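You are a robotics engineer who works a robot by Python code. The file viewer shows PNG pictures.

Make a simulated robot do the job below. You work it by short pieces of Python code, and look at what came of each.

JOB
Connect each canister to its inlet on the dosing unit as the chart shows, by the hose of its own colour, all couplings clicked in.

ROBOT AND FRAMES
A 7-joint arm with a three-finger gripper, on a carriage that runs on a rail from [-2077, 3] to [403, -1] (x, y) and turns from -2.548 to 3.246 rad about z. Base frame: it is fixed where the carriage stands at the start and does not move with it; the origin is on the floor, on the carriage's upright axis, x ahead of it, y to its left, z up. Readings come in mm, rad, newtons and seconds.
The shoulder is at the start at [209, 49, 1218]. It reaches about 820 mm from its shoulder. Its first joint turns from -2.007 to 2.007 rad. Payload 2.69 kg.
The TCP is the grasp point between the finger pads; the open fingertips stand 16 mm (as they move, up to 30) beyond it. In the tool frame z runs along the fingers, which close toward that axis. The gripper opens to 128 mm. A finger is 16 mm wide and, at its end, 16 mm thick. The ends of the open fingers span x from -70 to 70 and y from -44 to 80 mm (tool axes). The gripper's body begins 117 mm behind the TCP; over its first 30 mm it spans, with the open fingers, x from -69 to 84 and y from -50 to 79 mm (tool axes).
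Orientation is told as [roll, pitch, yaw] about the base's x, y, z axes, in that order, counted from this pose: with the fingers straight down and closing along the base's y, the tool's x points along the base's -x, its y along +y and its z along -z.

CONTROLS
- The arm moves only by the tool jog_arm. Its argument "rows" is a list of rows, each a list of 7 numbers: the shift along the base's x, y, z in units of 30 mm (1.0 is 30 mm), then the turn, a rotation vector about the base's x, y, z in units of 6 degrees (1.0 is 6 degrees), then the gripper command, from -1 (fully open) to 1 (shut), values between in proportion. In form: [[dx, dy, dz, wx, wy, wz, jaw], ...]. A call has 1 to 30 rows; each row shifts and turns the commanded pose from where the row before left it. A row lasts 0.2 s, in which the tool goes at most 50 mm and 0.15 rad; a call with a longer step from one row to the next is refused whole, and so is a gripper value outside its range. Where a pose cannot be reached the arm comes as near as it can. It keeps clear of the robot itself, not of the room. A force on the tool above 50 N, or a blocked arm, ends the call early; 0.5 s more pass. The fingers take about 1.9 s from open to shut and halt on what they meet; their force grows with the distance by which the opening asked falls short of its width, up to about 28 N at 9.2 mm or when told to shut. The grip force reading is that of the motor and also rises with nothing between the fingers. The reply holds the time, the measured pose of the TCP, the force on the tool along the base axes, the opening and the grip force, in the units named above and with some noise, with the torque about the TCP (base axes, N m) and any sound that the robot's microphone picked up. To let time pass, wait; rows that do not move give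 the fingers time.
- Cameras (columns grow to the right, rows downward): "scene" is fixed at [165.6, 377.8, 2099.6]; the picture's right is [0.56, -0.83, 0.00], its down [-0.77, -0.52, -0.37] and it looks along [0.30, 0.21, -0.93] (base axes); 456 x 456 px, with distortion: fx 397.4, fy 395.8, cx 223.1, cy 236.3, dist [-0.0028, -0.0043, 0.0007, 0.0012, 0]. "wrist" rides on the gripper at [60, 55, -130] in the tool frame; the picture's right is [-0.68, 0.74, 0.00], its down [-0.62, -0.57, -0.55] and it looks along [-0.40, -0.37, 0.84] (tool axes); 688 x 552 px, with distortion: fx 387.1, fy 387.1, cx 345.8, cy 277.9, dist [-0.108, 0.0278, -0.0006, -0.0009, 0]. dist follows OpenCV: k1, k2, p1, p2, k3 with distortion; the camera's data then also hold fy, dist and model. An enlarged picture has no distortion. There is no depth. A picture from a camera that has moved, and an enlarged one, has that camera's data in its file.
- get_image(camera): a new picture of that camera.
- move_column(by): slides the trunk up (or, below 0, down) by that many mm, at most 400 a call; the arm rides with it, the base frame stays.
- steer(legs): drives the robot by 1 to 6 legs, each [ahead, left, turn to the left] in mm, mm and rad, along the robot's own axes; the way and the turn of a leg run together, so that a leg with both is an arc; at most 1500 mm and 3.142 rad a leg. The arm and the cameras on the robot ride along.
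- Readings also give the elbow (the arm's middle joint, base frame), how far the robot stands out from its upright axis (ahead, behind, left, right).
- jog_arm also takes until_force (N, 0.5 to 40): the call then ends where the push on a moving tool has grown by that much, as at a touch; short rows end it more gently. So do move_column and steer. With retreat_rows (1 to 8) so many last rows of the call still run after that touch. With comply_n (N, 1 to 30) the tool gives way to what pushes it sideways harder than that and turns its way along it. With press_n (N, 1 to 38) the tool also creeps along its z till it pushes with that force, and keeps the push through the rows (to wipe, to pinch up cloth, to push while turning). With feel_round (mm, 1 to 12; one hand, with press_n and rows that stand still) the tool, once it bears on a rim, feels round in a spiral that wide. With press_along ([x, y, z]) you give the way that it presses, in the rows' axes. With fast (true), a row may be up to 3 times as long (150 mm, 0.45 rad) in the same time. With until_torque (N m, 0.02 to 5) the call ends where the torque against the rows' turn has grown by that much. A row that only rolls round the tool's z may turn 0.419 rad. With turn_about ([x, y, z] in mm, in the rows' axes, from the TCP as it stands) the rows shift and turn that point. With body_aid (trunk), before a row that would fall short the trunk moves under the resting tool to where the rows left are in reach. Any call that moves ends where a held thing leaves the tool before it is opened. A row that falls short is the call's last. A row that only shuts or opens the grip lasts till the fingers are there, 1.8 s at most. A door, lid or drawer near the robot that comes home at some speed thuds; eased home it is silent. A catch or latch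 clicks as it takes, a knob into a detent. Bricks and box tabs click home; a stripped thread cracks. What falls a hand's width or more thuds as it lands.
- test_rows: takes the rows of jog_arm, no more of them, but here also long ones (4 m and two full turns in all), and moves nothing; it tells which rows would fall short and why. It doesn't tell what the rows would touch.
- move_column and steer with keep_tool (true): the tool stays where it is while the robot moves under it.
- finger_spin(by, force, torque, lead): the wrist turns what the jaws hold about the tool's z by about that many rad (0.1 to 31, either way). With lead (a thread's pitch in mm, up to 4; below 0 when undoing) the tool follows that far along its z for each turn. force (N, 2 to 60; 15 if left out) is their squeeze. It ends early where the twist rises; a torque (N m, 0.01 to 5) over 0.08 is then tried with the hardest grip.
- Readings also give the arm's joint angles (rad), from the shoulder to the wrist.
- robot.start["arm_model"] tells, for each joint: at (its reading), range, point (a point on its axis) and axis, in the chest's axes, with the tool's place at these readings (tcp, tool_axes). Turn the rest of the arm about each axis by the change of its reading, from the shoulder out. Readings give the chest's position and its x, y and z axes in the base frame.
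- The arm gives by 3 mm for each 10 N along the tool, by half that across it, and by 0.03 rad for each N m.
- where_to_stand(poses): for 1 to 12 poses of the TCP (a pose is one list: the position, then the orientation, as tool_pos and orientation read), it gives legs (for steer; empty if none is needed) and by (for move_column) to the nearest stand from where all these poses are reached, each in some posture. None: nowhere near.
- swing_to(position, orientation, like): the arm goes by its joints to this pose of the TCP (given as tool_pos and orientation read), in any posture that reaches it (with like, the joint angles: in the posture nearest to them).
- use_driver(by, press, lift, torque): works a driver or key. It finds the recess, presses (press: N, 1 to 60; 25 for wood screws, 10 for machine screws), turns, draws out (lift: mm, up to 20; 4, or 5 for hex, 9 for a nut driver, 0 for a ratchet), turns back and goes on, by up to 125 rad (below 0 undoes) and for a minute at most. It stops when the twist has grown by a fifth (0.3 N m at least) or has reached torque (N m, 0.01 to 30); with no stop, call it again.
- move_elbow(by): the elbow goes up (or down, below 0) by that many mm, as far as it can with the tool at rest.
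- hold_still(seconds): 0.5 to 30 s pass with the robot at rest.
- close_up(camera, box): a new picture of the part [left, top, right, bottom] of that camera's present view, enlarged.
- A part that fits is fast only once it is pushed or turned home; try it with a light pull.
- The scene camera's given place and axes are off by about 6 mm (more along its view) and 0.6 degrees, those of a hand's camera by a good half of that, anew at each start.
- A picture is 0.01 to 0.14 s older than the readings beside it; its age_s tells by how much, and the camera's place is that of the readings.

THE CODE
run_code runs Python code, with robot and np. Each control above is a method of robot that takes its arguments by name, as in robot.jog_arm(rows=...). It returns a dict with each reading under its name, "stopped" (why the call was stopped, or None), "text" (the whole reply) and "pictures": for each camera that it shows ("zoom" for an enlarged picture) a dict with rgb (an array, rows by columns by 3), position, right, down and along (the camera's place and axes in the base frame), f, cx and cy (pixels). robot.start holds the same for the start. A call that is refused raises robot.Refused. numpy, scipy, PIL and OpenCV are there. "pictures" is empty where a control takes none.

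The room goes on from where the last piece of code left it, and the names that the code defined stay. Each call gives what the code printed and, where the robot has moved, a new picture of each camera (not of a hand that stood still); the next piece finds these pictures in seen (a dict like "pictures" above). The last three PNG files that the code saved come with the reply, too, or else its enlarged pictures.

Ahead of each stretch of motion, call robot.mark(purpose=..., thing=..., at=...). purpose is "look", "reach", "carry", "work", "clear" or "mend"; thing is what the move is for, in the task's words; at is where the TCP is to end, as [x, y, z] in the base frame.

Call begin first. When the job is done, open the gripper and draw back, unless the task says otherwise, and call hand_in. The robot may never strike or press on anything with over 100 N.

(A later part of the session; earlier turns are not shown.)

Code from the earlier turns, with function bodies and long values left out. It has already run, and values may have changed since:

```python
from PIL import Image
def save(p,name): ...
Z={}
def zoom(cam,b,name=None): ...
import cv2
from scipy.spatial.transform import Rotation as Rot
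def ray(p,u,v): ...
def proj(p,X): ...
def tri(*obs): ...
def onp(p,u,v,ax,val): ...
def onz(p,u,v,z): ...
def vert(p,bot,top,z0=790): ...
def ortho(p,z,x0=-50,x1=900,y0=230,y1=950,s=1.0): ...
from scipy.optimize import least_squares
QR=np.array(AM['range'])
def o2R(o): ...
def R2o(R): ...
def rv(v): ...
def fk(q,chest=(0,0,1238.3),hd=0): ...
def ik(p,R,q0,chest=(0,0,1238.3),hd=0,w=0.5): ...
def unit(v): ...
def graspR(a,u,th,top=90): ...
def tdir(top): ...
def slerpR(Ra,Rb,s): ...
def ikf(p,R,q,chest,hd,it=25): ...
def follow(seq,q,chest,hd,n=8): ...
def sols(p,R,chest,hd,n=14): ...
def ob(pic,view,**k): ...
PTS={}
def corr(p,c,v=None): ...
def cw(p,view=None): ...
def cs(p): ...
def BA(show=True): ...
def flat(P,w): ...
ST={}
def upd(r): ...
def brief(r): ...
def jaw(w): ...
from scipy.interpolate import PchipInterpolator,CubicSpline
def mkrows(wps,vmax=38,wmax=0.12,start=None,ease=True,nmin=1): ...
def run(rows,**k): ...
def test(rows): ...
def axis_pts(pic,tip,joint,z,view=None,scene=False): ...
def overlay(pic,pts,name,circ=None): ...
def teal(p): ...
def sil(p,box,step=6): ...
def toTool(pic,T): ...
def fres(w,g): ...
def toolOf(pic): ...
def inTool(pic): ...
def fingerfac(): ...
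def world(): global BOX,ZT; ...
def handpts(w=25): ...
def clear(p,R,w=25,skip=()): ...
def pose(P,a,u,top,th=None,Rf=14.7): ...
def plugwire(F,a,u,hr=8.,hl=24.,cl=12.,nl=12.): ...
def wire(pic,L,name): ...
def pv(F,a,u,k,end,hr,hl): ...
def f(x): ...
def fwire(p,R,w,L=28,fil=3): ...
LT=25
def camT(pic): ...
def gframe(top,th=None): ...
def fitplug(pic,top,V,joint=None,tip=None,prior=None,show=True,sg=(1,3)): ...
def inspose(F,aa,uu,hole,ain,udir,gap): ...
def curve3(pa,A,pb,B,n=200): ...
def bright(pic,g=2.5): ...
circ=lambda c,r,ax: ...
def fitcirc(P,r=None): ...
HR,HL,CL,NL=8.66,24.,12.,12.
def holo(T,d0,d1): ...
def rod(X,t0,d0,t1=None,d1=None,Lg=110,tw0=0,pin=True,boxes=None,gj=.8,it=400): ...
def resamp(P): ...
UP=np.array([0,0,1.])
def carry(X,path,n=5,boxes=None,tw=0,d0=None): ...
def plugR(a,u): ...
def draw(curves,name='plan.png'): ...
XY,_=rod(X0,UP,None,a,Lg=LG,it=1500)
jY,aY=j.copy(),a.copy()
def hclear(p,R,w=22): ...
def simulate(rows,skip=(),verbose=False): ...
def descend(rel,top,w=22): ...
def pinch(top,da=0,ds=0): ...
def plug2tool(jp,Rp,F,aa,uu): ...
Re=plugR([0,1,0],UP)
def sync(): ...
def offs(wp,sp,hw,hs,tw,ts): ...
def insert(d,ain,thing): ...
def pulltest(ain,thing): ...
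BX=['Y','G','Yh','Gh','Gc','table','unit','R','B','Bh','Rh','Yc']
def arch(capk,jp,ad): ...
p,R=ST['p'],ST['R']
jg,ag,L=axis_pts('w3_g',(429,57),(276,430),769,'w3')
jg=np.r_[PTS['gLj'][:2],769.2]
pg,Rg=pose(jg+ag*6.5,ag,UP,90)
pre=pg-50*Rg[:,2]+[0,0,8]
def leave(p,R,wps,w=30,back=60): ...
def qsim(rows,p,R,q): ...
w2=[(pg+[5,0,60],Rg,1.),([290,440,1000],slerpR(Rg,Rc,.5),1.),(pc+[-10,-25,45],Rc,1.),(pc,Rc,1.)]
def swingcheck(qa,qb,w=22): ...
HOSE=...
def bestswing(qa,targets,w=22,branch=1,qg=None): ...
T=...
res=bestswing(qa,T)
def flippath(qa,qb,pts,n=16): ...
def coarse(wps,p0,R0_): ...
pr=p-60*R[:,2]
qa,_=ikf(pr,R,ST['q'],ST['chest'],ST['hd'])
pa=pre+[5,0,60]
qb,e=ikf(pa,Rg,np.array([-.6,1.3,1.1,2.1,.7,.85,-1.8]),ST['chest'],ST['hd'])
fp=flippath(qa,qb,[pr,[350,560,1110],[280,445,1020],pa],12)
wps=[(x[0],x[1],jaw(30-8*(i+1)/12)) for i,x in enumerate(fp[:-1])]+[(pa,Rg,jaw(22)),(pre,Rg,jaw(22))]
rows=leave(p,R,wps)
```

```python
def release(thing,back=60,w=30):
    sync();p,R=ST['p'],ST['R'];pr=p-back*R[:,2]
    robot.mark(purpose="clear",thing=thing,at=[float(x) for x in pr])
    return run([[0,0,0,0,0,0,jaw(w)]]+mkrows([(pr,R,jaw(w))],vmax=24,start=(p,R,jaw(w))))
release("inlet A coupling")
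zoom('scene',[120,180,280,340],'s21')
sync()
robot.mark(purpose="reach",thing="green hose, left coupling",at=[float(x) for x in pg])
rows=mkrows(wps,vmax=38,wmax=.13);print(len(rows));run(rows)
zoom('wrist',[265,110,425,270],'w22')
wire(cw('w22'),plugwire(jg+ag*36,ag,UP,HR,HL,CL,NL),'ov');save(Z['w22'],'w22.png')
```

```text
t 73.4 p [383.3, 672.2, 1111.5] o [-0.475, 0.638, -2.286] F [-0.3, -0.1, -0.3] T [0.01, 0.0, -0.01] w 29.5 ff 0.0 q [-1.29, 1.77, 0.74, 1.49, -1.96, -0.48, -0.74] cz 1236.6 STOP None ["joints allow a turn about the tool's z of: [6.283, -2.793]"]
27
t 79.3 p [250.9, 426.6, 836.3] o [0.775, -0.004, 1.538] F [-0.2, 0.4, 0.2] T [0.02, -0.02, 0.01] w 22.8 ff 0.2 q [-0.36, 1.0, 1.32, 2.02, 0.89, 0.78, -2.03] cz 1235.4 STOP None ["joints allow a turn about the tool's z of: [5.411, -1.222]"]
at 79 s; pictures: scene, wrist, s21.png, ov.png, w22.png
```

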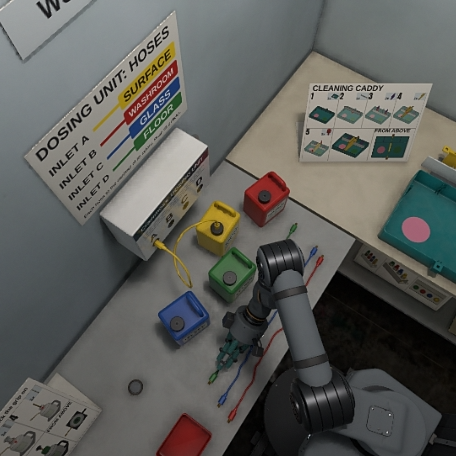

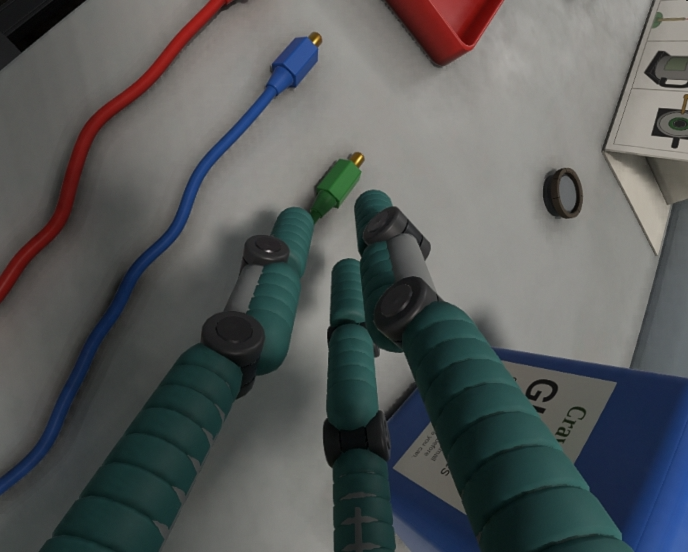

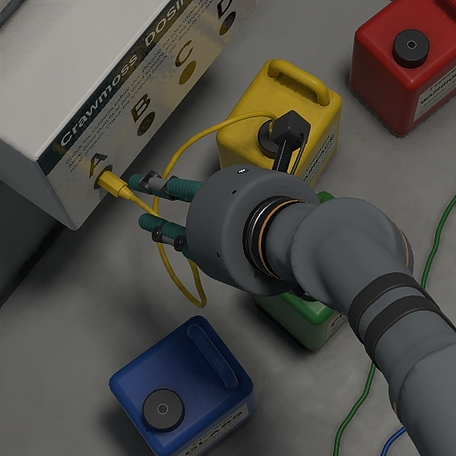

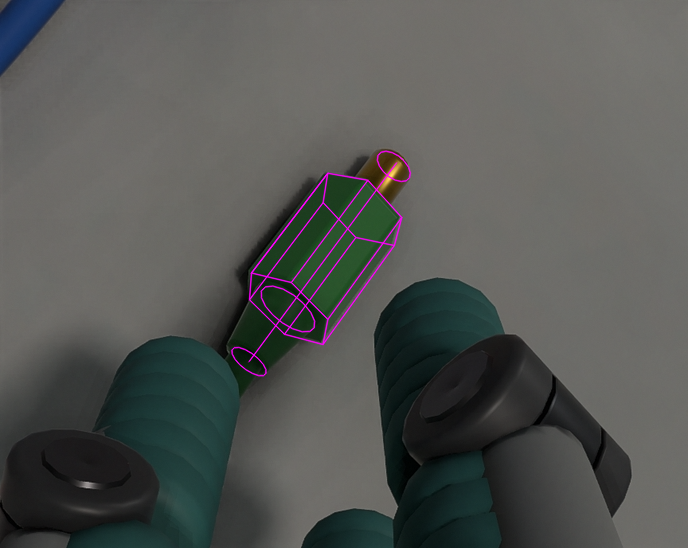

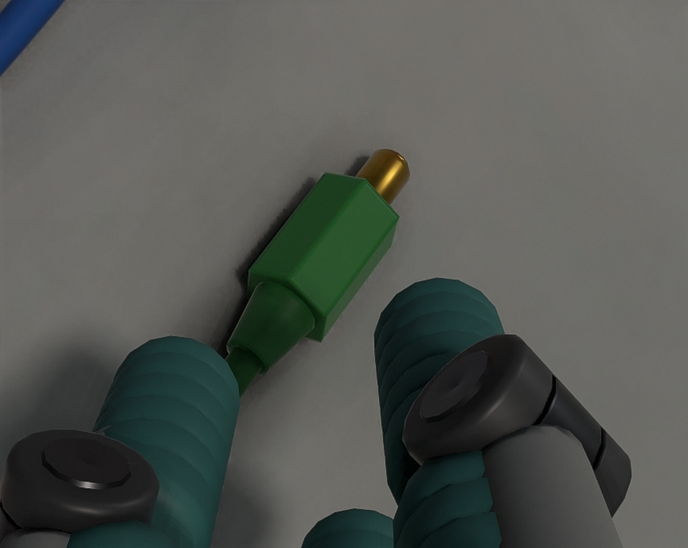

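```python
def rel(F,aa,top):
    a0,s0,u0=gframe(top);return (F-aa*29.5-(np.array([0,0,LT])-7.3*tdir(top)))@np.stack([a0,s0,u0],1)
F,aa,uu=fitplug('w22',90,[(0,0,(324,172)),(1,0,(365,178)),(2,0,(399,216)),(0,1,(248,272)),(1,1,(288,280)),(2,1,(324,316)),(3,1,(321,341))],joint=(247,358),tip=(392,166),show=False)
rl=rel(F,aa,90);print(rl)
descend(rl-[.3,0,0],90)
zoom('wrist',[265,140,425,300],'w23')
```

```text
cone pt rel. pinch (a,s,u) [ 35.2   0.6 -45.4] tip [ 76.7   0.4 -46.2] yaw,pitch [-0.4 -1.1] roll 1.1 res 1.3
[ 35.2   0.6 -45.4]
t 80.9 p [215.0, 427.1, 796.9] o [0.774, -0.002, 1.538] F [-0.2, -0.1, 0.2] T [0.02, 0.02, 0.01] w 22.8 ff 0.1 q [-0.47, 1.04, 1.46, 1.92, 1.01, 0.77, -2.09] cz 1235.4 STOP None ["joints allow a turn about the tool's z of: [5.411, -1.396]"]
t 82.4 p [212.8, 427.0, 793.5] o [0.774, -0.002, 1.536] F [0.4, -0.7, 0.1] T [0.02, -0.01, -0.01] w 22.8 ff 0.1 q [-0.47, 1.04, 1.47, 1.91, 1.02, 0.77, -2.1] cz 1235.4 STOP stopped in row 5: the force on the tool changed by as much as was asked; the commanded pose now lies on the row's line, as far along as the tool got ["joints allow a turn about the tool's z of: [5.411, -1.396]", "stopped in row 5: the force on the tool changed by as much as was asked; the commanded pose now lies on the row's line, as far along as the tool got"]
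at 82 s; pictures: scene, wrist, w23.png
```

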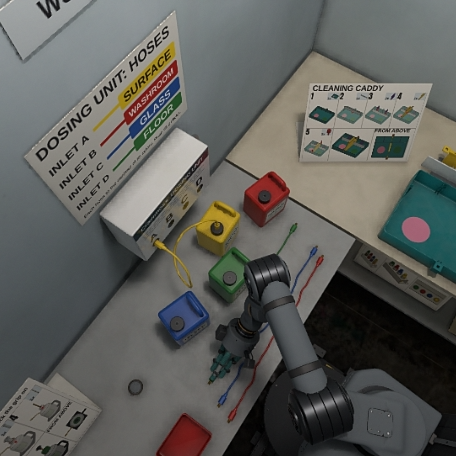

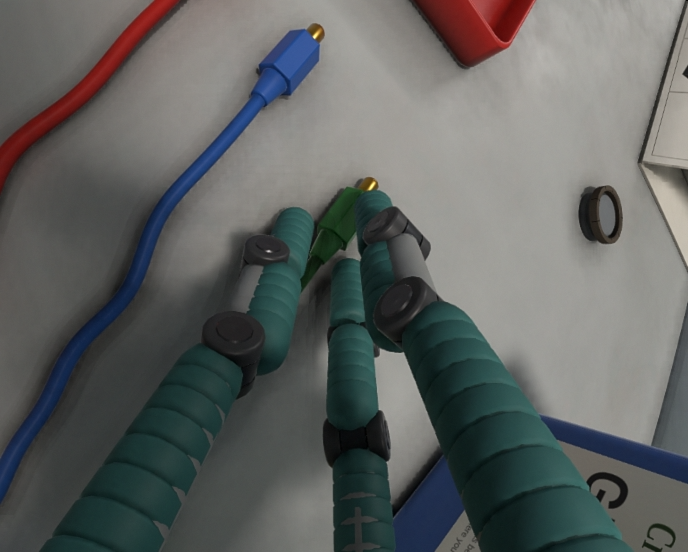

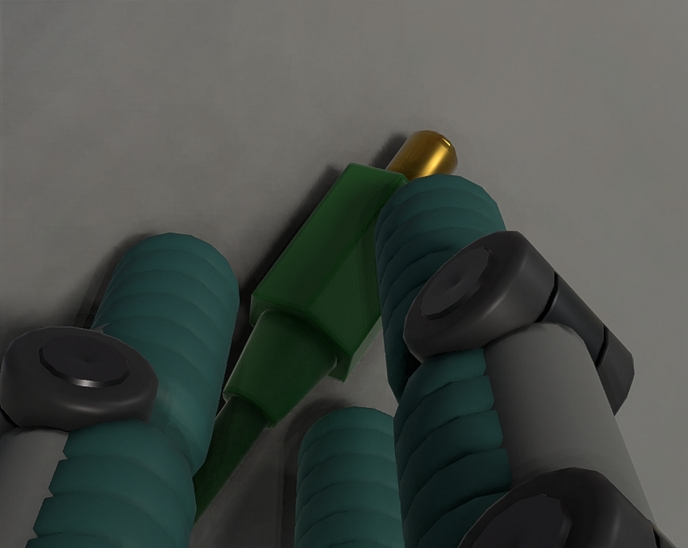

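```python
F,aa,uu=fitplug('w23',90,[(0,0,(350,163)),(1,0,(404,173)),(0,1,(251,295)),(1,1,(304,309)),(2,1,(352,356)),(3,1,(344,381))],joint=(250,408),tip=(433,152),show=False)
rl=rel(F,aa,90)
pinch(90,float(np.clip(rl[0]-.5,-2,2)),float(np.clip(rl[1]-.3,-2,2)))
zoom('wrist',[285,150,405,270],'w24');save(bright(Z['w24']),'w24.png')
```

```text
cone pt rel. pinch (a,s,u) [ 0.   0.6 -1. ] tip [41.5 -0.1 -2.5] yaw,pitch [-1.  -2.2] roll 0.2 res 1.4
t 88.2 p [215.7, 426.3, 793.1] o [0.774, -0.003, 1.538] F [-0.8, 0.7, -0.7] T [0.01, 0.0, -0.02] w 12.4 ff 28.0 q [-0.47, 1.04, 1.48, 1.9, 1.01, 0.77, -2.1] cz 1235.4 STOP None ["joints allow a turn about the tool's z of: [5.411, -1.396]"]
at 89 s; pictures: scene, wrist, w24.png
```

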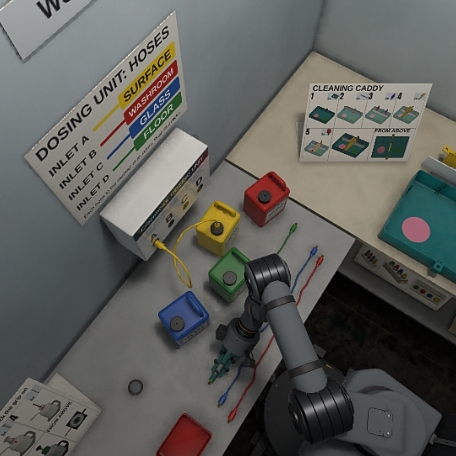

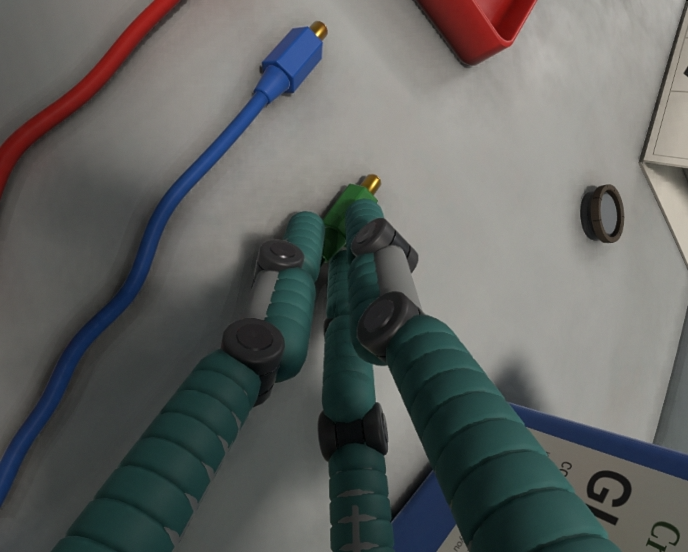

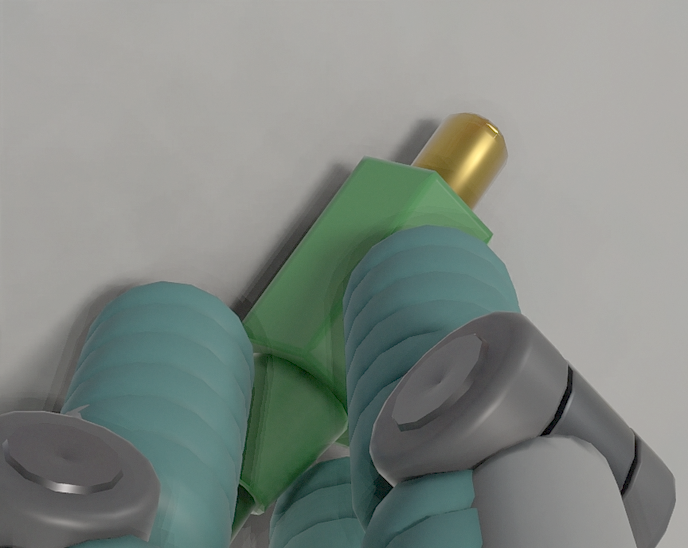

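```python
from scipy.ndimage import map_coordinates,gaussian_filter1d
def capfit(c,C0,r=20.,zs=(-4,-6,-8,-10,-12),sr=25,name=None):
    """c: calibrated picture; C0: guess of the top centre. returns bearing of axis and sin of half angle"""
    img=np.asarray(c['rgb']).astype(float);o=c['position'];v=(C0-o)[:2];D=np.linalg.norm(v);b0=np.arctan2(v[1],v[0]);ha=np.arcsin(r/D);B={};pts=[]
    for sg in (1,-1):
        bs=[]
        for z in zs:
            P=lambda b:np.r_[o[:2]+D*np.cos(ha)*np.array([np.cos(b),np.sin(b)]),C0[2]+z]
            q0=proj(c,P(b0+sg*ha));n=unit(proj(c,P(b0+sg*(ha+.01)))-q0);t=np.arange(-sr,sr,.25);Q=q0+np.outer(t,n)
            if Q.min()<0 or Q[:,0].max()>img.shape[1]-1 or Q[:,1].max()>img.shape[0]-1: continue
            pr=np.stack([map_coordinates(img[...,k],[Q[:,1],Q[:,0]],order=1) for k in range(3)],1);g=np.linalg.norm(gaussian_filter1d(pr,4,axis=0,order=1),axis=1)
            q=Q[g.argmax()];pts.append(q);d=ray(c,*q)[1];bs.append((np.arctan2(d[1],d[0])-b0+np.pi)%(2*np.pi)-np.pi+b0)
        B[sg]=np.median(bs)
    if name:
        im=np.asarray(bright(c)['rgb']).copy()
        for q in pts: cv2.circle(im,(int(q[0]),int(q[1])),3,(255,0,255),-1)
        Image.fromarray(im).save(name+'.png')
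    b=(B[1]+B[-1])/2;return np.array([np.cos(b),np.sin(b)]),np.sin((B[1]-B[-1])/2)
Fy,ay,uy=fitplug('w8',90,[(0,0,(273,275)),(1,0,(324,289)),(2,0,(370,333)),(1,1,(224,443))],tip=(360,251),prior=True,show=False)
for k in ('w11','w12'):
    p,R=toolOf(Z[k]);c=cw(k);C=p+R@Fy;b,sn_=capfit(c,C,name='ov');v=(C-c['position'])[:2]
    print(k,'radius for hand fit',np.linalg.norm(v)*sn_,'lateral',np.cross(np.r_[b,0],np.r_[v,0])[2].round(2),'radius for world',np.linalg.norm((PTS['capY']-c['position'])[:2])*sn_)
for k in ('w10',):
    c=cw(k);b,sn_=capfit(c,PTS['capY']);print(k,'radius for world',np.linalg.norm((PTS['capY']-c['position'])[:2])*sn_)
F,aa,uu=fitplug('w24',90,[(0,0,(364,156)),(1,0,(436,171)),(2,0,(493,235)),(0,1,(242,322)),(1,1,(309,357))],tip=(476,140),prior=True,show=False)
sync()
UD=[-1,.15,0]
pc,Rc=inspose(F,aa,uu,PTS['capG'],[0,0,-1],UD,10);print(pc,clear(pc-[0,0,22],Rc,13),hclear(pc-[0,0,22],Rc,13))
wps=[(ST['p']+[5,0,50],ST['R'],1.),([290,435,960],slerpR(ST['R'],Rc,.45),1.),(pc+[-25,-60,30],rv([np.radians(15),0,0])@slerpR(ST['R'],Rc,.92),1.),(pc+[0,-3,14],Rc,1.),(pc,Rc,1.)]
rows=mkrows(wps,vmax=30,wmax=.11);simulate(rows);t=test(rows)
```

```text
cone pt rel. pinch (a,s,u) [1.3 0.8 0.7] tip [42.4  4.3  5.2] yaw,pitch [4.8 6.2] roll -1.0 res 1.2
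w11 radius for hand fit 20.780237769040614 lateral -0.21 radius for world 21.019108991309405
w12 radius for hand fit 20.778968008667942 lateral -0.22 radius for world 21.013619585760473
w10 radius for world 21.076392843099118
cone pt rel. pinch (a,s,u) [ 2.9 -0.  -2.5] tip [44.4 -0.5 -3.8] yaw,pitch [-0.7 -1.8] roll -4.0 res 3.9
[ 420.6  547.5 1003.1] [('Gc', 34), ('G', 42), ('Bh', 48)] {'y': 70}
worst clearance ('table', 28, 0) end q [-0.75, 0.72, 0.88, 1.77, -1.36, 1.07, 0.63] ik err 2.0 hose [164, 161, 161, 166, 171, 178, 184, 184, 184, 186, 183, 177, 170, 163, 156, 149, 142, 123, 101, 86, 79]
21 rows: every row is in reach
at 91 s; pictures: scene, wrist, ov.png
```

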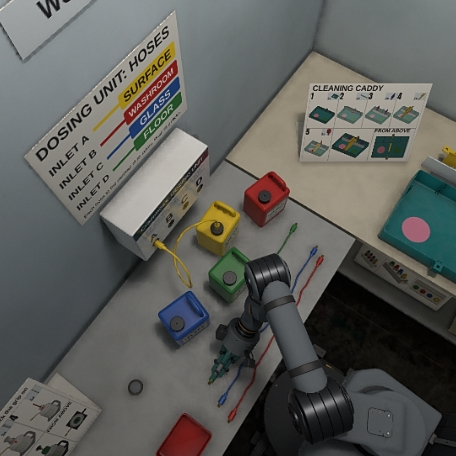

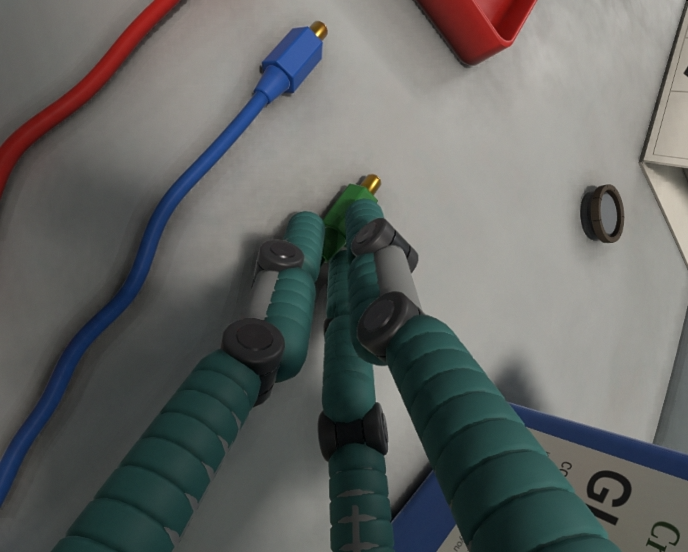

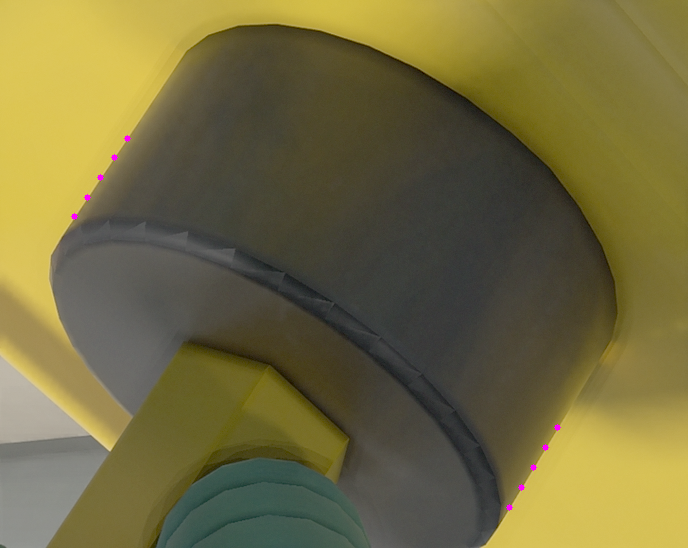

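```python
robot.mark(purpose="carry",thing="green hose, left coupling to the green canister",at=[float(x) for x in pc])
run(rows)
zoom('wrist',[310,95,470,255],'w25');zoom('wrist',[305,155,405,235],'w25b');zoom('scene',[190,190,350,350],'s25');save(bright(Z['w25']),'w25.png');save(bright(Z['w25b']),'w25b.png')
```

```text
t 96.2 p [419.4, 547.6, 1002.1] o [-0.776, 0.009, 1.492] F [-0.5, 0.1, 0.0] T [-0.01, 0.04, 0.0] w 12.4 ff 27.9 q [-0.78, 0.74, 0.89, 1.76, -1.37, 1.07, 0.63] cz 1235.3 STOP None ["joints allow a turn about the tool's z of: [3.491, -3.665]"]
at 98 s; pictures: scene, wrist, s25.png, w25.png, w25b.png
```

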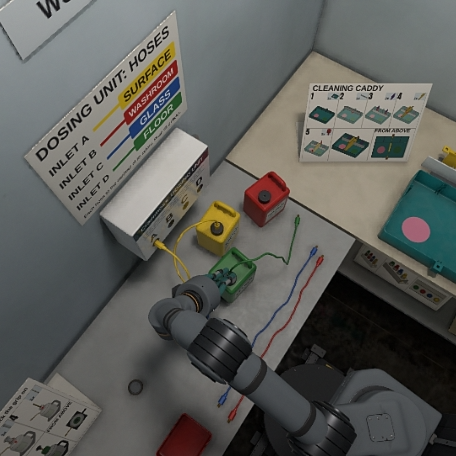

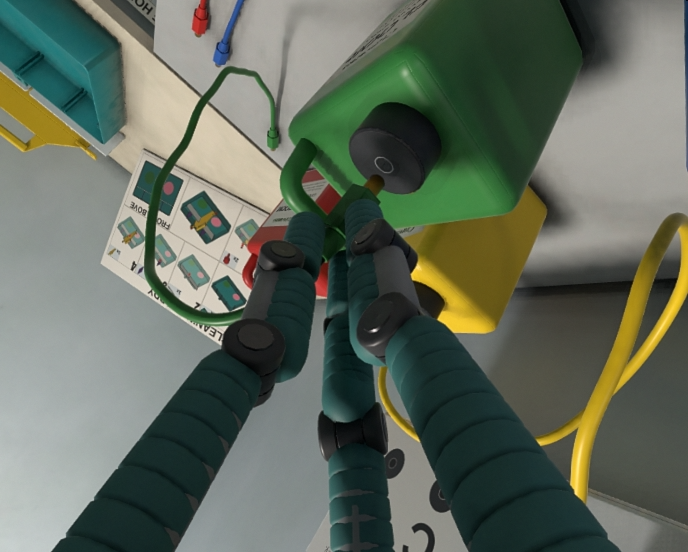

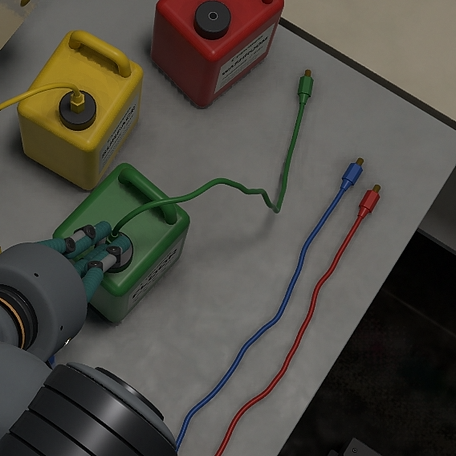

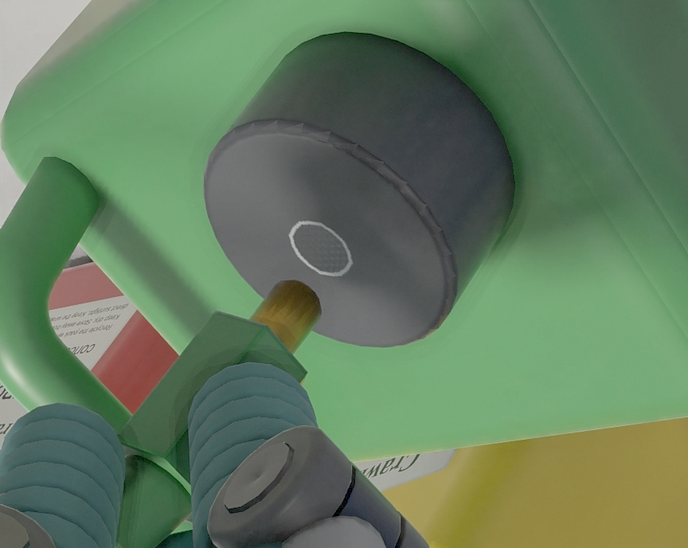

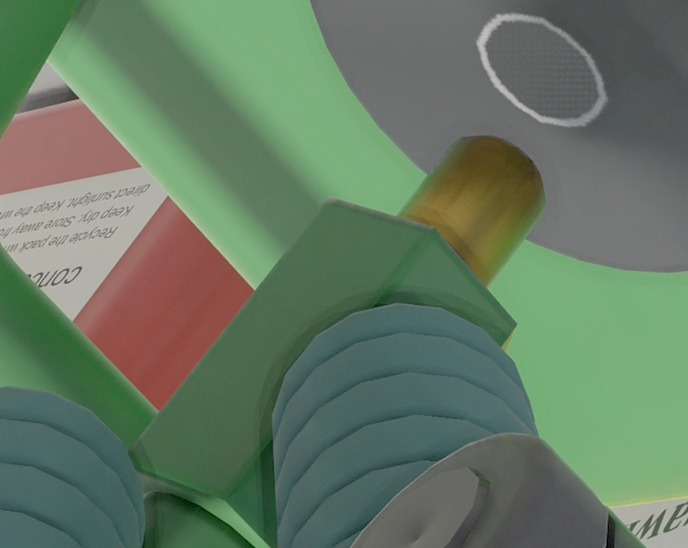

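```python
F,aa,uu=fitplug('w25b',90,[(0,0,(328,199)),(1,0,(432,226)),(2,0,(518,325)),(0,1,(127,455)),(1,1,(226,499))],tip=(499,172),prior=True)
def capoff(pic,k,hole_px,F,aa,name='ov2'):
    p,R=toolOf(Z[pic]);c=cw(pic);o=c['position']
    b,sn_=capfit(c,onz(c,*hole_px,PTS['cap'+k][2]),21.,name=name,sr=15);D=21/sn_;d=ray(c,*hole_px)[1];H=o+d*D/np.linalg.norm(d[:2])
    T=o+(p+R@(F+aa*NL)-o)*1.0106
    print('hole by outline',H,'by plane',onz(c,*hole_px,PTS['cap'+k][2]),'map',PTS['cap'+k],'tip',T,'axis',(R@aa).round(3).tolist(),'d',H-T);return H-T
d=capoff('w25','G',(321.5,249),F,aa)
```

```text
cone pt rel. pinch (a,s,u) [ 2.1  0.2 -0.7] tip [43.5 -1.1 -0.2] yaw,pitch [-1.7  0.7] roll -2.2 res 2.5
hole by outline [445.9 546.2 935.4] by plane [445.5 546.1 935.7] map [445.5 545.4 935.7] tip [445.1 547.6 944.6] axis [-0.037, 0.026, -0.999] d [ 0.8 -1.4 -9.1]
at 98 s; pictures: ov.png, ov2.png
```

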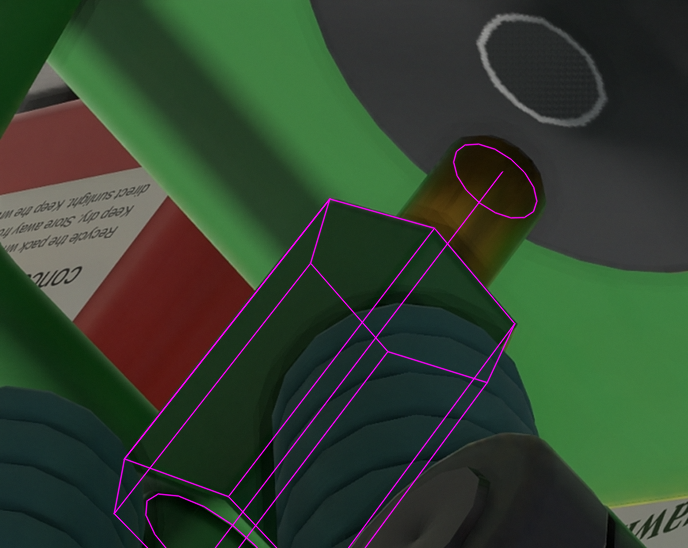

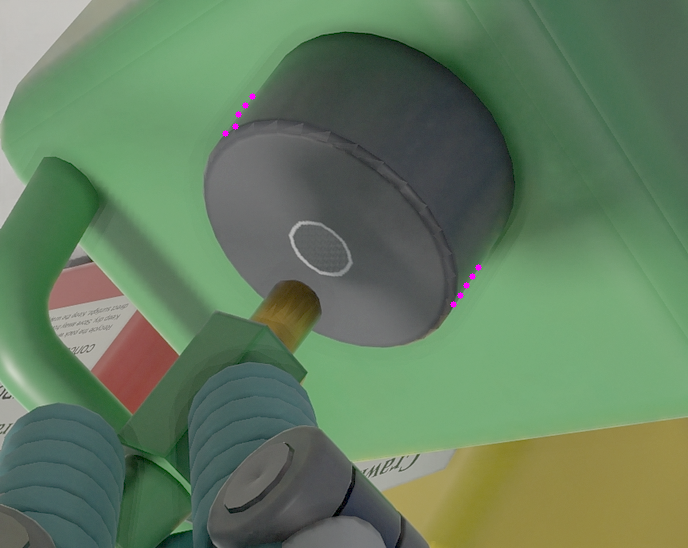

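```python
def nipwidth(pic,F,aa,ts=(4,5,6,7,8,9),sr=9,name=None,NR=3.75):
    c=camT(pic);img=np.asarray(bright(c)['rgb']).astype(float);o=c['position'];W=[];pts=[]
    for t_ in ts:
        X=F+aa*t_;n3=unit(np.cross(aa,X-o));ang=[]
        for sg in (1,-1):
            q0=proj(c,X+sg*NR*n3);n=unit(proj(c,X+sg*(NR+1)*n3)-q0);t=np.arange(-sr,sr,.25);G=0
            for dt in (-.4,-.2,0,.2,.4):
                Q=proj(c,X+aa*dt+sg*NR*n3)+np.outer(t,n);G=G+np.stack([map_coordinates(img[...,k],[Q[:,1],Q[:,0]],order=1) for k in range(3)],1)
            g=np.linalg.norm(gaussian_filter1d(G,4,axis=0,order=1),axis=1);q=q0+n*t[g.argmax()];pts.append(q);d=ray(c,*q)[1]
            dp=d-aa*(d@aa);ang.append(np.arcsin(unit(dp)@n3))
        W.append(np.sin((ang[0]-ang[1])/2))
    v=F-o;Dp=np.linalg.norm(v-aa*(v@aa))
    if name:
        im=np.asarray(bright(c)['rgb']).copy()
        for q in pts: cv2.circle(im,(int(q[0]),int(q[1])),2,(255,0,255),-1)
        Image.fromarray(im).save(name+'.png')
    return np.round(np.array(W)*Dp,3)
oc=camT('w8b')['position']
print('yellow',nipwidth('w8b',oc+(Fy-oc)*1.0106,ay,name='ov').tolist())
print('green',nipwidth('w25b',oc+(F-oc)*1.0106,aa,name='ov2').tolist())
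```

```text
yellow [3.891, 3.941, 3.931, 3.901, 3.901, 3.972]
green [4.026, 4.009, 4.027, 4.045, 4.054, 3.863]
at 98 s; pictures: ov.png, ov2.png
```

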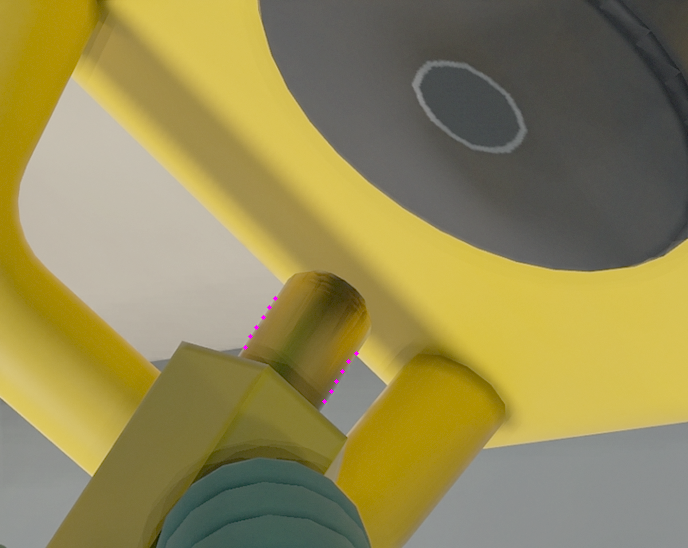

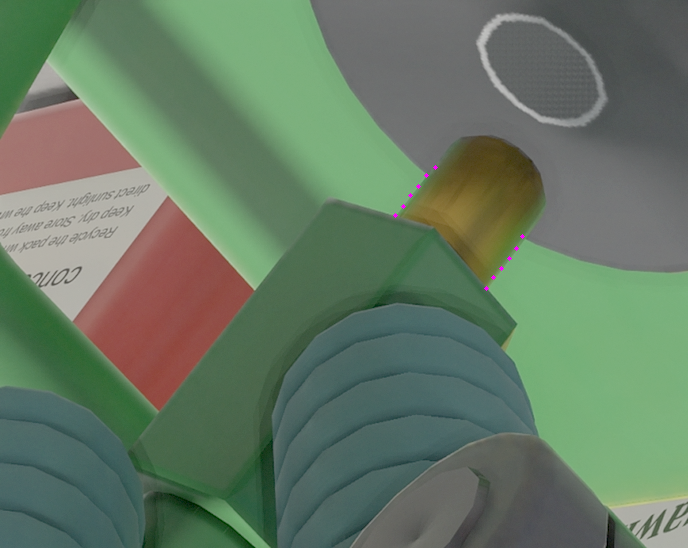

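```python
zoom('scene',[208,256,248,296],'s25b')
p,R=toolOf(Z['w25']);Fs=oc+(F-oc)*1.0106
wire(bright(cs('s25b')),[plugwire(p+R@Fs,R@aa,R@uu,HR,HL,CL,NL)[i] for i in (1,10)]+[circ(np.array([445.9,546.2,934.4]),21,2)]+fwire(p,R,12.4)[0::3],'ov');save(bright(Z['s25b']),'s25b.png')
for n in ('ov','s25b'): Image.open(n+'.png').crop((110,110,340,340)).resize((920,920),Image.BICUBIC).save(n+'.png')
```

```text
at 100 s; pictures: ov.png, s25b.png
```

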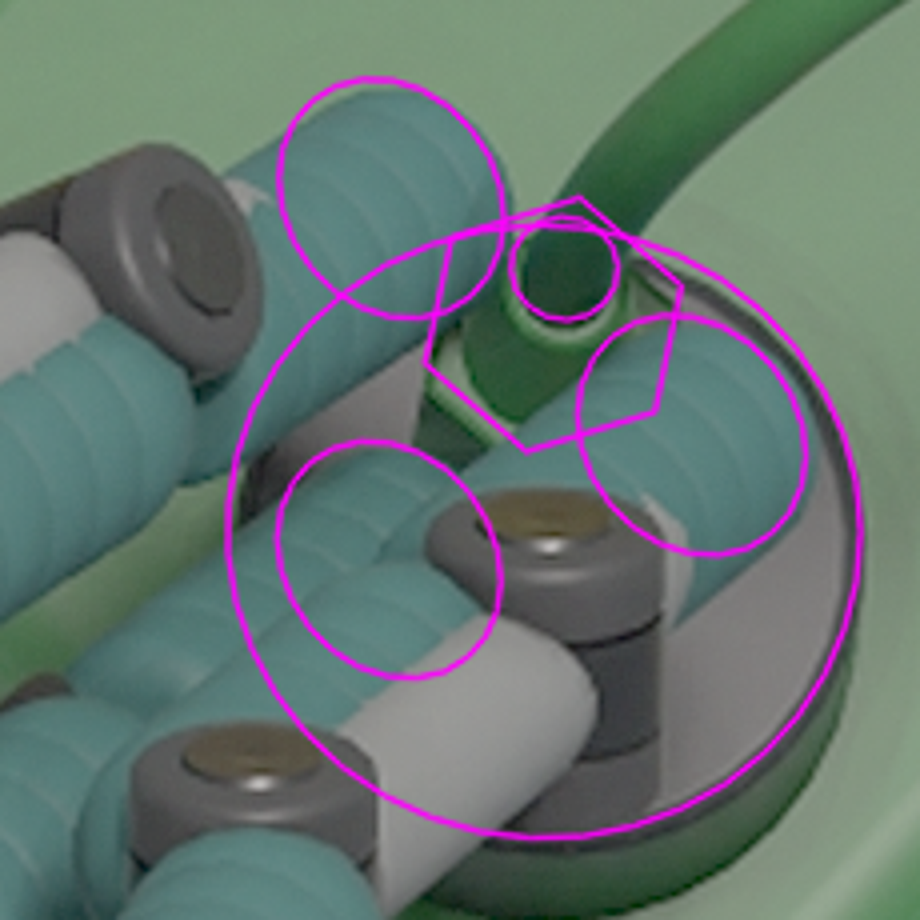

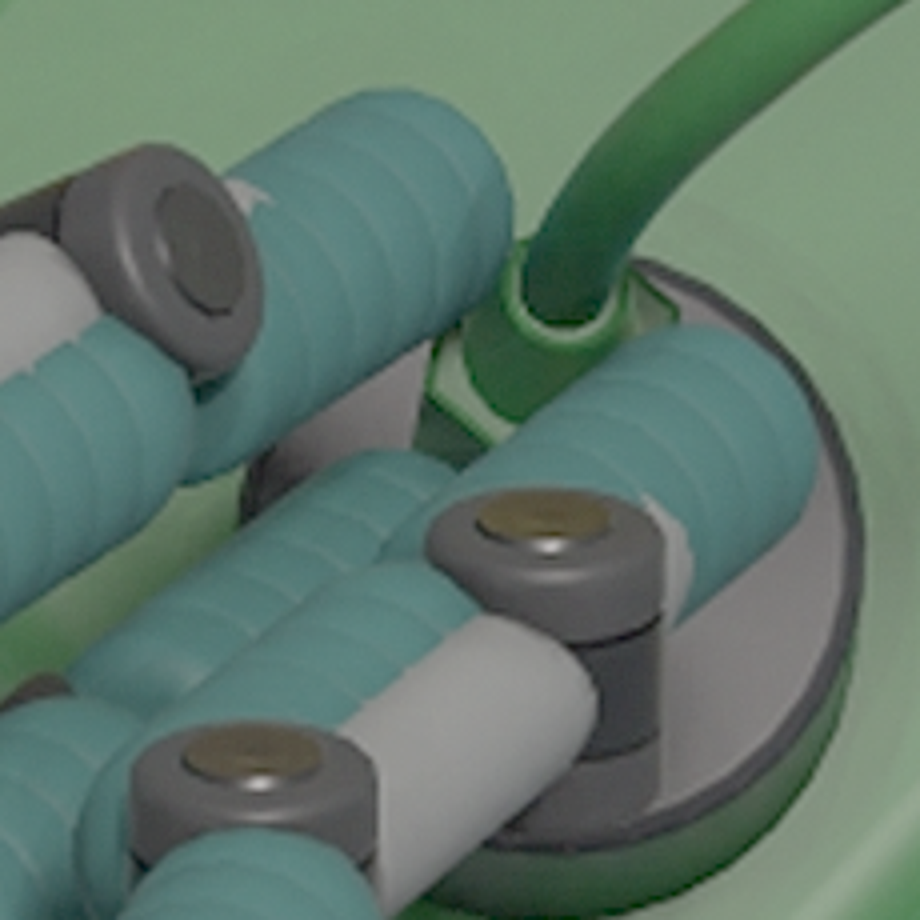

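```python
def insert(d,ain,thing,rot=None,tipT=None):
    ain=np.array(ain,float);gap=d@ain;lat=d-ain*gap;sync();p0=ST['p'].copy();rot=np.zeros(3) if rot is None else np.array(rot,float)
    sh=np.zeros(3) if tipT is None else ST['R']@tipT-rv(rot)@ST['R']@tipT
    robot.mark(purpose="work",thing=thing,at=[float(x) for x in p0+d+sh+ain*12])
    n=max(2,int(np.ceil((gap-2.5)/4)))
    rows=[[*((lat+sh+ain*(gap-2.5))/n/30),*(rot/n/np.radians(6)),1]]*n+[[*(ain*2/30),0,0,0,1]]*7
    r=run(rows,until_force=5);sync();depth=(ST['p']-p0-sh)@ain-gap;print('depth',round(depth,1))
    if depth<3.5 or 'snap' in r['text']: return r
    r=run([[*(ain*1.5/30),0,0,0,1]]*int(np.ceil((12-depth+4.5)/1.5)),until_force=22);sync();print('depth',round((ST['p']-p0-sh)@ain-gap,1))
    return r
r=insert(np.array([1.9,-.85,-9.5]),[0,0,-1],"push green hose coupling into the green canister",[-.015,-.04,0],F+aa*NL)
zoom('wrist',[330,120,425,215],'w26');save(bright(Z['w26']),'w26.png')
```

```text
t 104.0 p [419.3, 548.5, 984.4] o [-0.815, 0.016, 1.489] F [0.0, -0.2, 0.3] T [0.01, 0.0, 0.04] w 11.9 ff 27.6 q [-0.78, 0.73, 0.96, 1.72, -1.41, 1.1, 0.67] cz 1235.2 STOP stopped in row 9: the force on the tool changed by as much as was asked; the commanded pose now lies on the row's line, as far along as the tool got ["joints allow a turn about the tool's z of: [3.491, -3.84]", "stopped in row 9: the force on the tool changed by as much as was asked; the commanded pose now lies on the row's line, as far along as the tool got"]
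depth 7.0
t 105.9 p [419.3, 548.2, 977.9] o [-0.826, 0.013, 1.486] F [0.3, 0.6, 10.7] T [0.0, -0.28, 0.0] w 11.9 ff 28.1 q [-0.78, 0.72, 0.99, 1.71, -1.43, 1.1, 0.7] cz 1235.1 STOP None ["joints allow a turn about the tool's z of: [3.316, -3.84]", 'heard: snap']
depth 13.6
at 106 s; pictures: scene, wrist, w26.png
```

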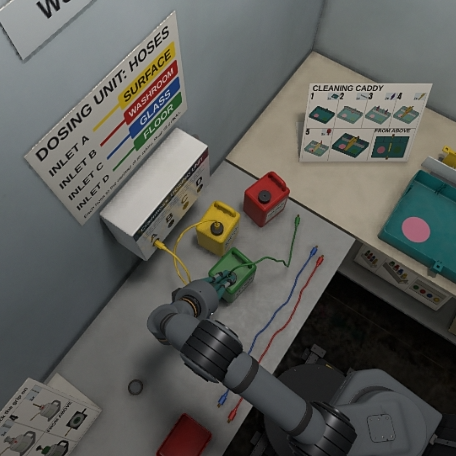

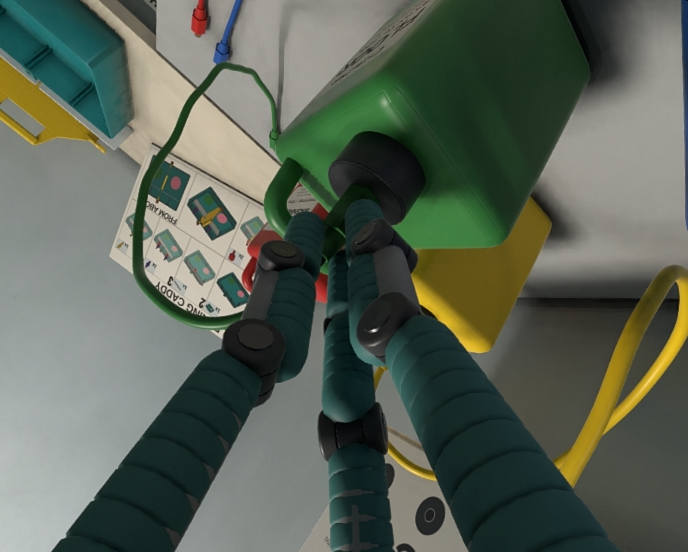

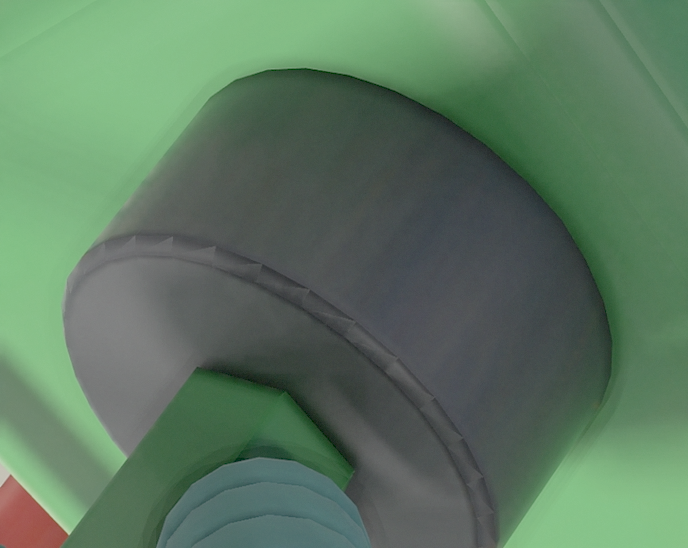

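```python
r=pulltest([0,0,-1],"light pull on the green canister coupling")
if r['force'][2]<-1:
    release("green canister coupling")
    W27=robot.get_image(camera='wrist')['pictures']['wrist']
    zoom('scene',[200,190,330,320],'s27');zoom('scene',[272,195,327,250],'s27b')
```

```text
t 107.8 p [419.0, 548.3, 980.1] o [-0.806, 0.022, 1.489] F [0.0, 0.0, -9.2] T [0.01, 0.24, -0.01] w 11.9 ff 27.8 q [-0.77, 0.73, 0.97, 1.72, -1.41, 1.09, 0.68] cz 1233.9 STOP None ['mean force: [-0.48, -0.03, -8.62]', "joints allow a turn about the tool's z of: [3.491, -3.84]"]
t 110.6 p [376.9, 551.8, 1023.5] o [-0.816, 0.021, 1.49] F [0.1, -0.1, 0.2] T [0.03, -0.01, -0.01] w 29.9 ff 0.0 q [-0.8, 0.64, 0.87, 1.7, -1.31, 1.22, 0.55] cz 1236.3 STOP None ["joints allow a turn about the tool's z of: [3.491, -3.665]"]
at 111 s; pictures: scene, wrist, s27.png, s27b.png
```

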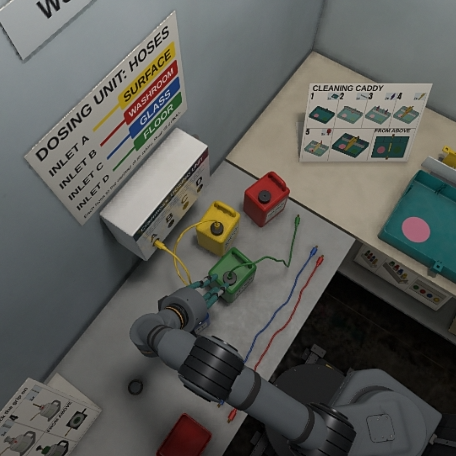

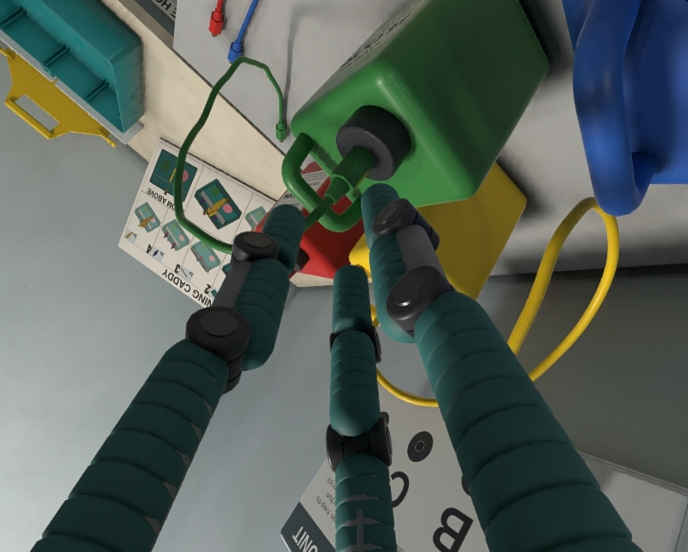

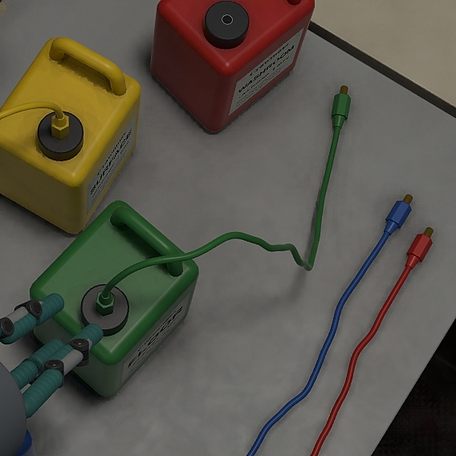

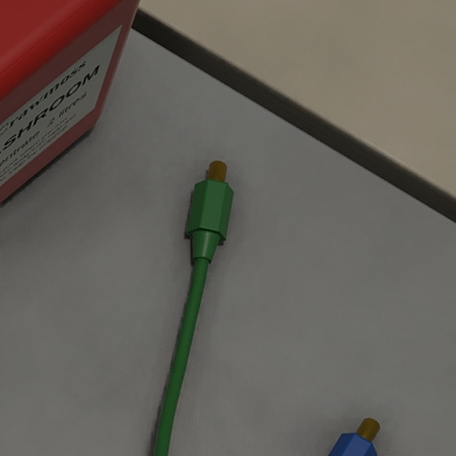

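```python
zoom('wrist',[225,50,340,150],'w27b');save(bright(Z['w27b']),'w27b.png')
curve3(cw(W27),[(320,212),(228,250),(190,228),(179,200),(183,150),(200,115),(218,82),(243,60),(268,70),(280,95),(283,118)],cs('s27'),[(106,290),(120,275),(150,260),(185,256),(215,241),(238,235),(270,247),(292,248),(299,260),(310,267),(314,245),(320,200),(330,160),(337,127)])
```

```text
(320, 212) [(0, array([446.7, 545.9, 981.6]))]
(228, 250) [(30, array([ 477.8,  522.9, 1025.4]))]
(190, 228) [(56, array([ 507.3,  497.4, 1024.3]))]
(179, 200) [(80, array([ 541.8,  477.1, 1007.5])), (196, array([679.3, 462.8, 978.3]))]
(183, 150) [(99, array([562.4, 451.7, 970.7])), (156, array([624. , 440.9, 951.3]))]
(200, 115) [(111, array([582.5, 437.6, 930.8])), (141, array([612.6, 431.7, 918.4]))]
(218, 82) [(120, array([592.9, 425.5, 890.7])), (127, array([601.5, 423.6, 886.3]))]
(243, 60) [(123, array([609. , 422.4, 846. ]))]
(268, 70) [(111, array([619.3, 442.9, 827.1])), (141, array([656. , 437. , 803.2]))]
(280, 95) [(92, array([600.5, 470.9, 850.2])), (168, array([715.8, 458.8, 778.3]))]
(283, 118) [(80, array([587.6, 489. , 873.9])), (194, array([771.9, 477.8, 767.3]))]
at 111 s; pictures: w27b.png
```

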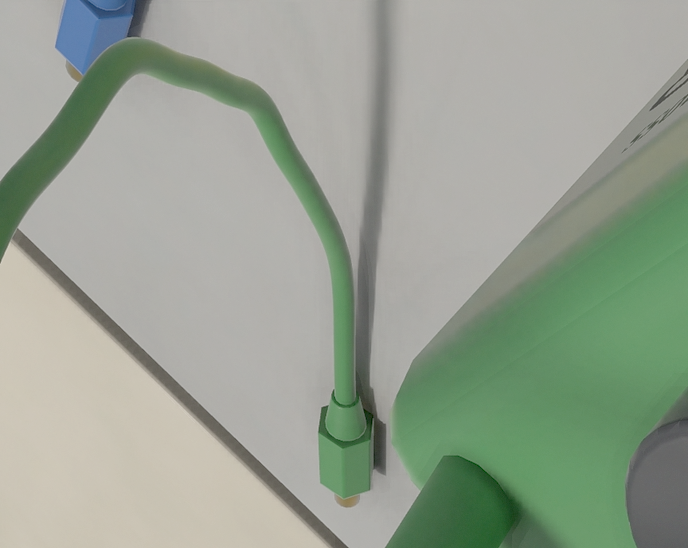

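```python
jt,e=tri((cs('s27b'),202,259),(cw('w27b'),345,398));tt,e2=tri((cs('s27b'),218,165),(cw('w27b'),347,499));print(jt,e,tt,e2,np.linalg.norm(tt-jt))
j,a,L=axis_pts('s27b',(218,165),(202,259),769.5,scene=True);print(j,a.round(3).tolist(),L)
HOSE['g']=resamp([(446,545,972),(478,523,1025),(507,497,1024),(542,477,1007),(562,452,970),(582,437,930),(593,425,890),(609,422,846),(656,437,803),(716,459,778),j])[0]
for dy in (0,8,12,16,20):
    pg,Rg=pose(j+a*6,rv([0,0,np.radians(dy)])@a,UP,330);print(dy,clear(pg,Rg),hclear(pg,Rg),[np.round(q,1).tolist() for q in sols(pg,Rg,ST['chest'],ST['hd'],8)])
```

```text
[781.3 479.9 768.8] [0.8 0.8] [824.1 497.6 769.2] [0.6 0.6] 46.34705516483922
[781.1 480.6 769.5] [0.925, 0.379, 0.0] 46.41811079200402
0 [('table', 15), ('R', 58), ('Gh', 82)] {'y': 212, 'g': 5} [[0.2, 0.7, 1.5, 1.7, 0.5, -1.0, -2.3], [1.4, -1.1, 1.5, 1.5, -2.4, 0.8, 0.2]]
8 [('table', 15), ('R', 60), ('Rh', 103)] {'y': 231, 'g': 4} [[-0.5, 1.5, 1.6, 1.2, 0.0, -0.5, -2.4], [1.6, -1.3, 1.5, 1.5, -2.6, 0.7, 0.2]]
12 [('table', 15), ('R', 60), ('Rh', 104)] {'y': 239, 'g': 3} [[1.1, -0.6, 1.5, 1.8, 0.6, -1.0, -2.3], [1.7, -1.4, 1.5, 1.4, -2.6, 0.7, 0.1]]
16 [('table', 15), ('R', 60), ('Rh', 105)] {'y': 248, 'g': 3} [[1.2, -0.8, 1.5, 1.8, 0.6, -1.0, -2.3], [1.8, -1.5, 1.5, 1.3, -2.7, 0.6, 0.1]]
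20 [('table', 15), ('R', 60), ('Rh', 105)] {'y': 256, 'g': 2} [[-0.4, 1.5, 1.6, 1.3, -0.4, -0.6, -2.2], [-0.4, 1.5, 1.6, 1.3, 2.4, 0.6, 0.6]]
at 111 s; pictures: none, as the robot has not moved
```

```python
full=HOSE['g'].copy();HOSE['g']=full[:-4]
for dy in (0,6,12):
    pg,Rg=pose(j+a*6,rv([0,0,np.radians(dy)])@a,UP,330);print(dy,hclear(pg,Rg))
sync();p,R=ST['p'],ST['R']
pg,Rg=pose(j+a*6,rv([0,0,np.radians(8)])@a,UP,330);pre=pg-45*Rg[:,2]+[0,0,12]
wps=[([410,500,1090],slerpR(R,Rg,.2),jaw(28)),([600,440,1090],slerpR(R,Rg,.7),jaw(24)),(pre+[-10,-15,110],Rg,jaw(22)),(pre,Rg,jaw(22))]
rows=mkrows(wps,vmax=36);simulate(rows);test(rows)
a0,s0,u0=gframe(330);Fn3=np.array([0,0,LT])-7.3*tdir(330)+a0*29.5
path=[(j,plugR(a,UP)),(j+[-5,-5,50],plugR(a,UP)),(np.array([750,490,985.]),plugR([1,.55,0],UP)),(np.array([650,590,1075.]),plugR([.4,1,0],UP)),(PTS['D']+[0,-80,8],Re),(PTS['D']+[0,-56,0],Re)]
w2=[(*plug2tool(*x,Fn3,a0,u0),1.) for x in path[1:]]
q=qsim(rows+coarse([(pg,Rg,0)],pre,Rg),p,R,ST['q']);qsim(mkrows(w2,start=(pg,Rg,1.)),pg,Rg,q)
print(robot.test_rows(rows=coarse(wps+[(pg,Rg,0)]+w2,p,R))['text'])
```

```text
0 {'y': 212, 'g': 6}
6 {'y': 227, 'g': 15}
12 {'y': 239, 'g': 27}
worst clearance ('table', 59, 19) end q [-1.19, 2.17, 1.65, 0.72, -2.67, -0.01, 0.06] ik err 0.2 hose [48, 53, 62, 56, 48, 42, 43, 51, 63, 78, 88, 92, 92, 90, 82, 74, 58, 41, 28, 23]
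20 rows: every row is in reach
end q [-0.9, 1.92, 1.84, 0.46, -2.63, -0.09, 0.02] err 0.2 max step 0.33
end q [-0.77, 1.58, 1.12, 0.85, -2.07, -0.94, -0.58] err 0.1 max step 0.28
every row is in reach
at 111 s; pictures: scene, wrist
```

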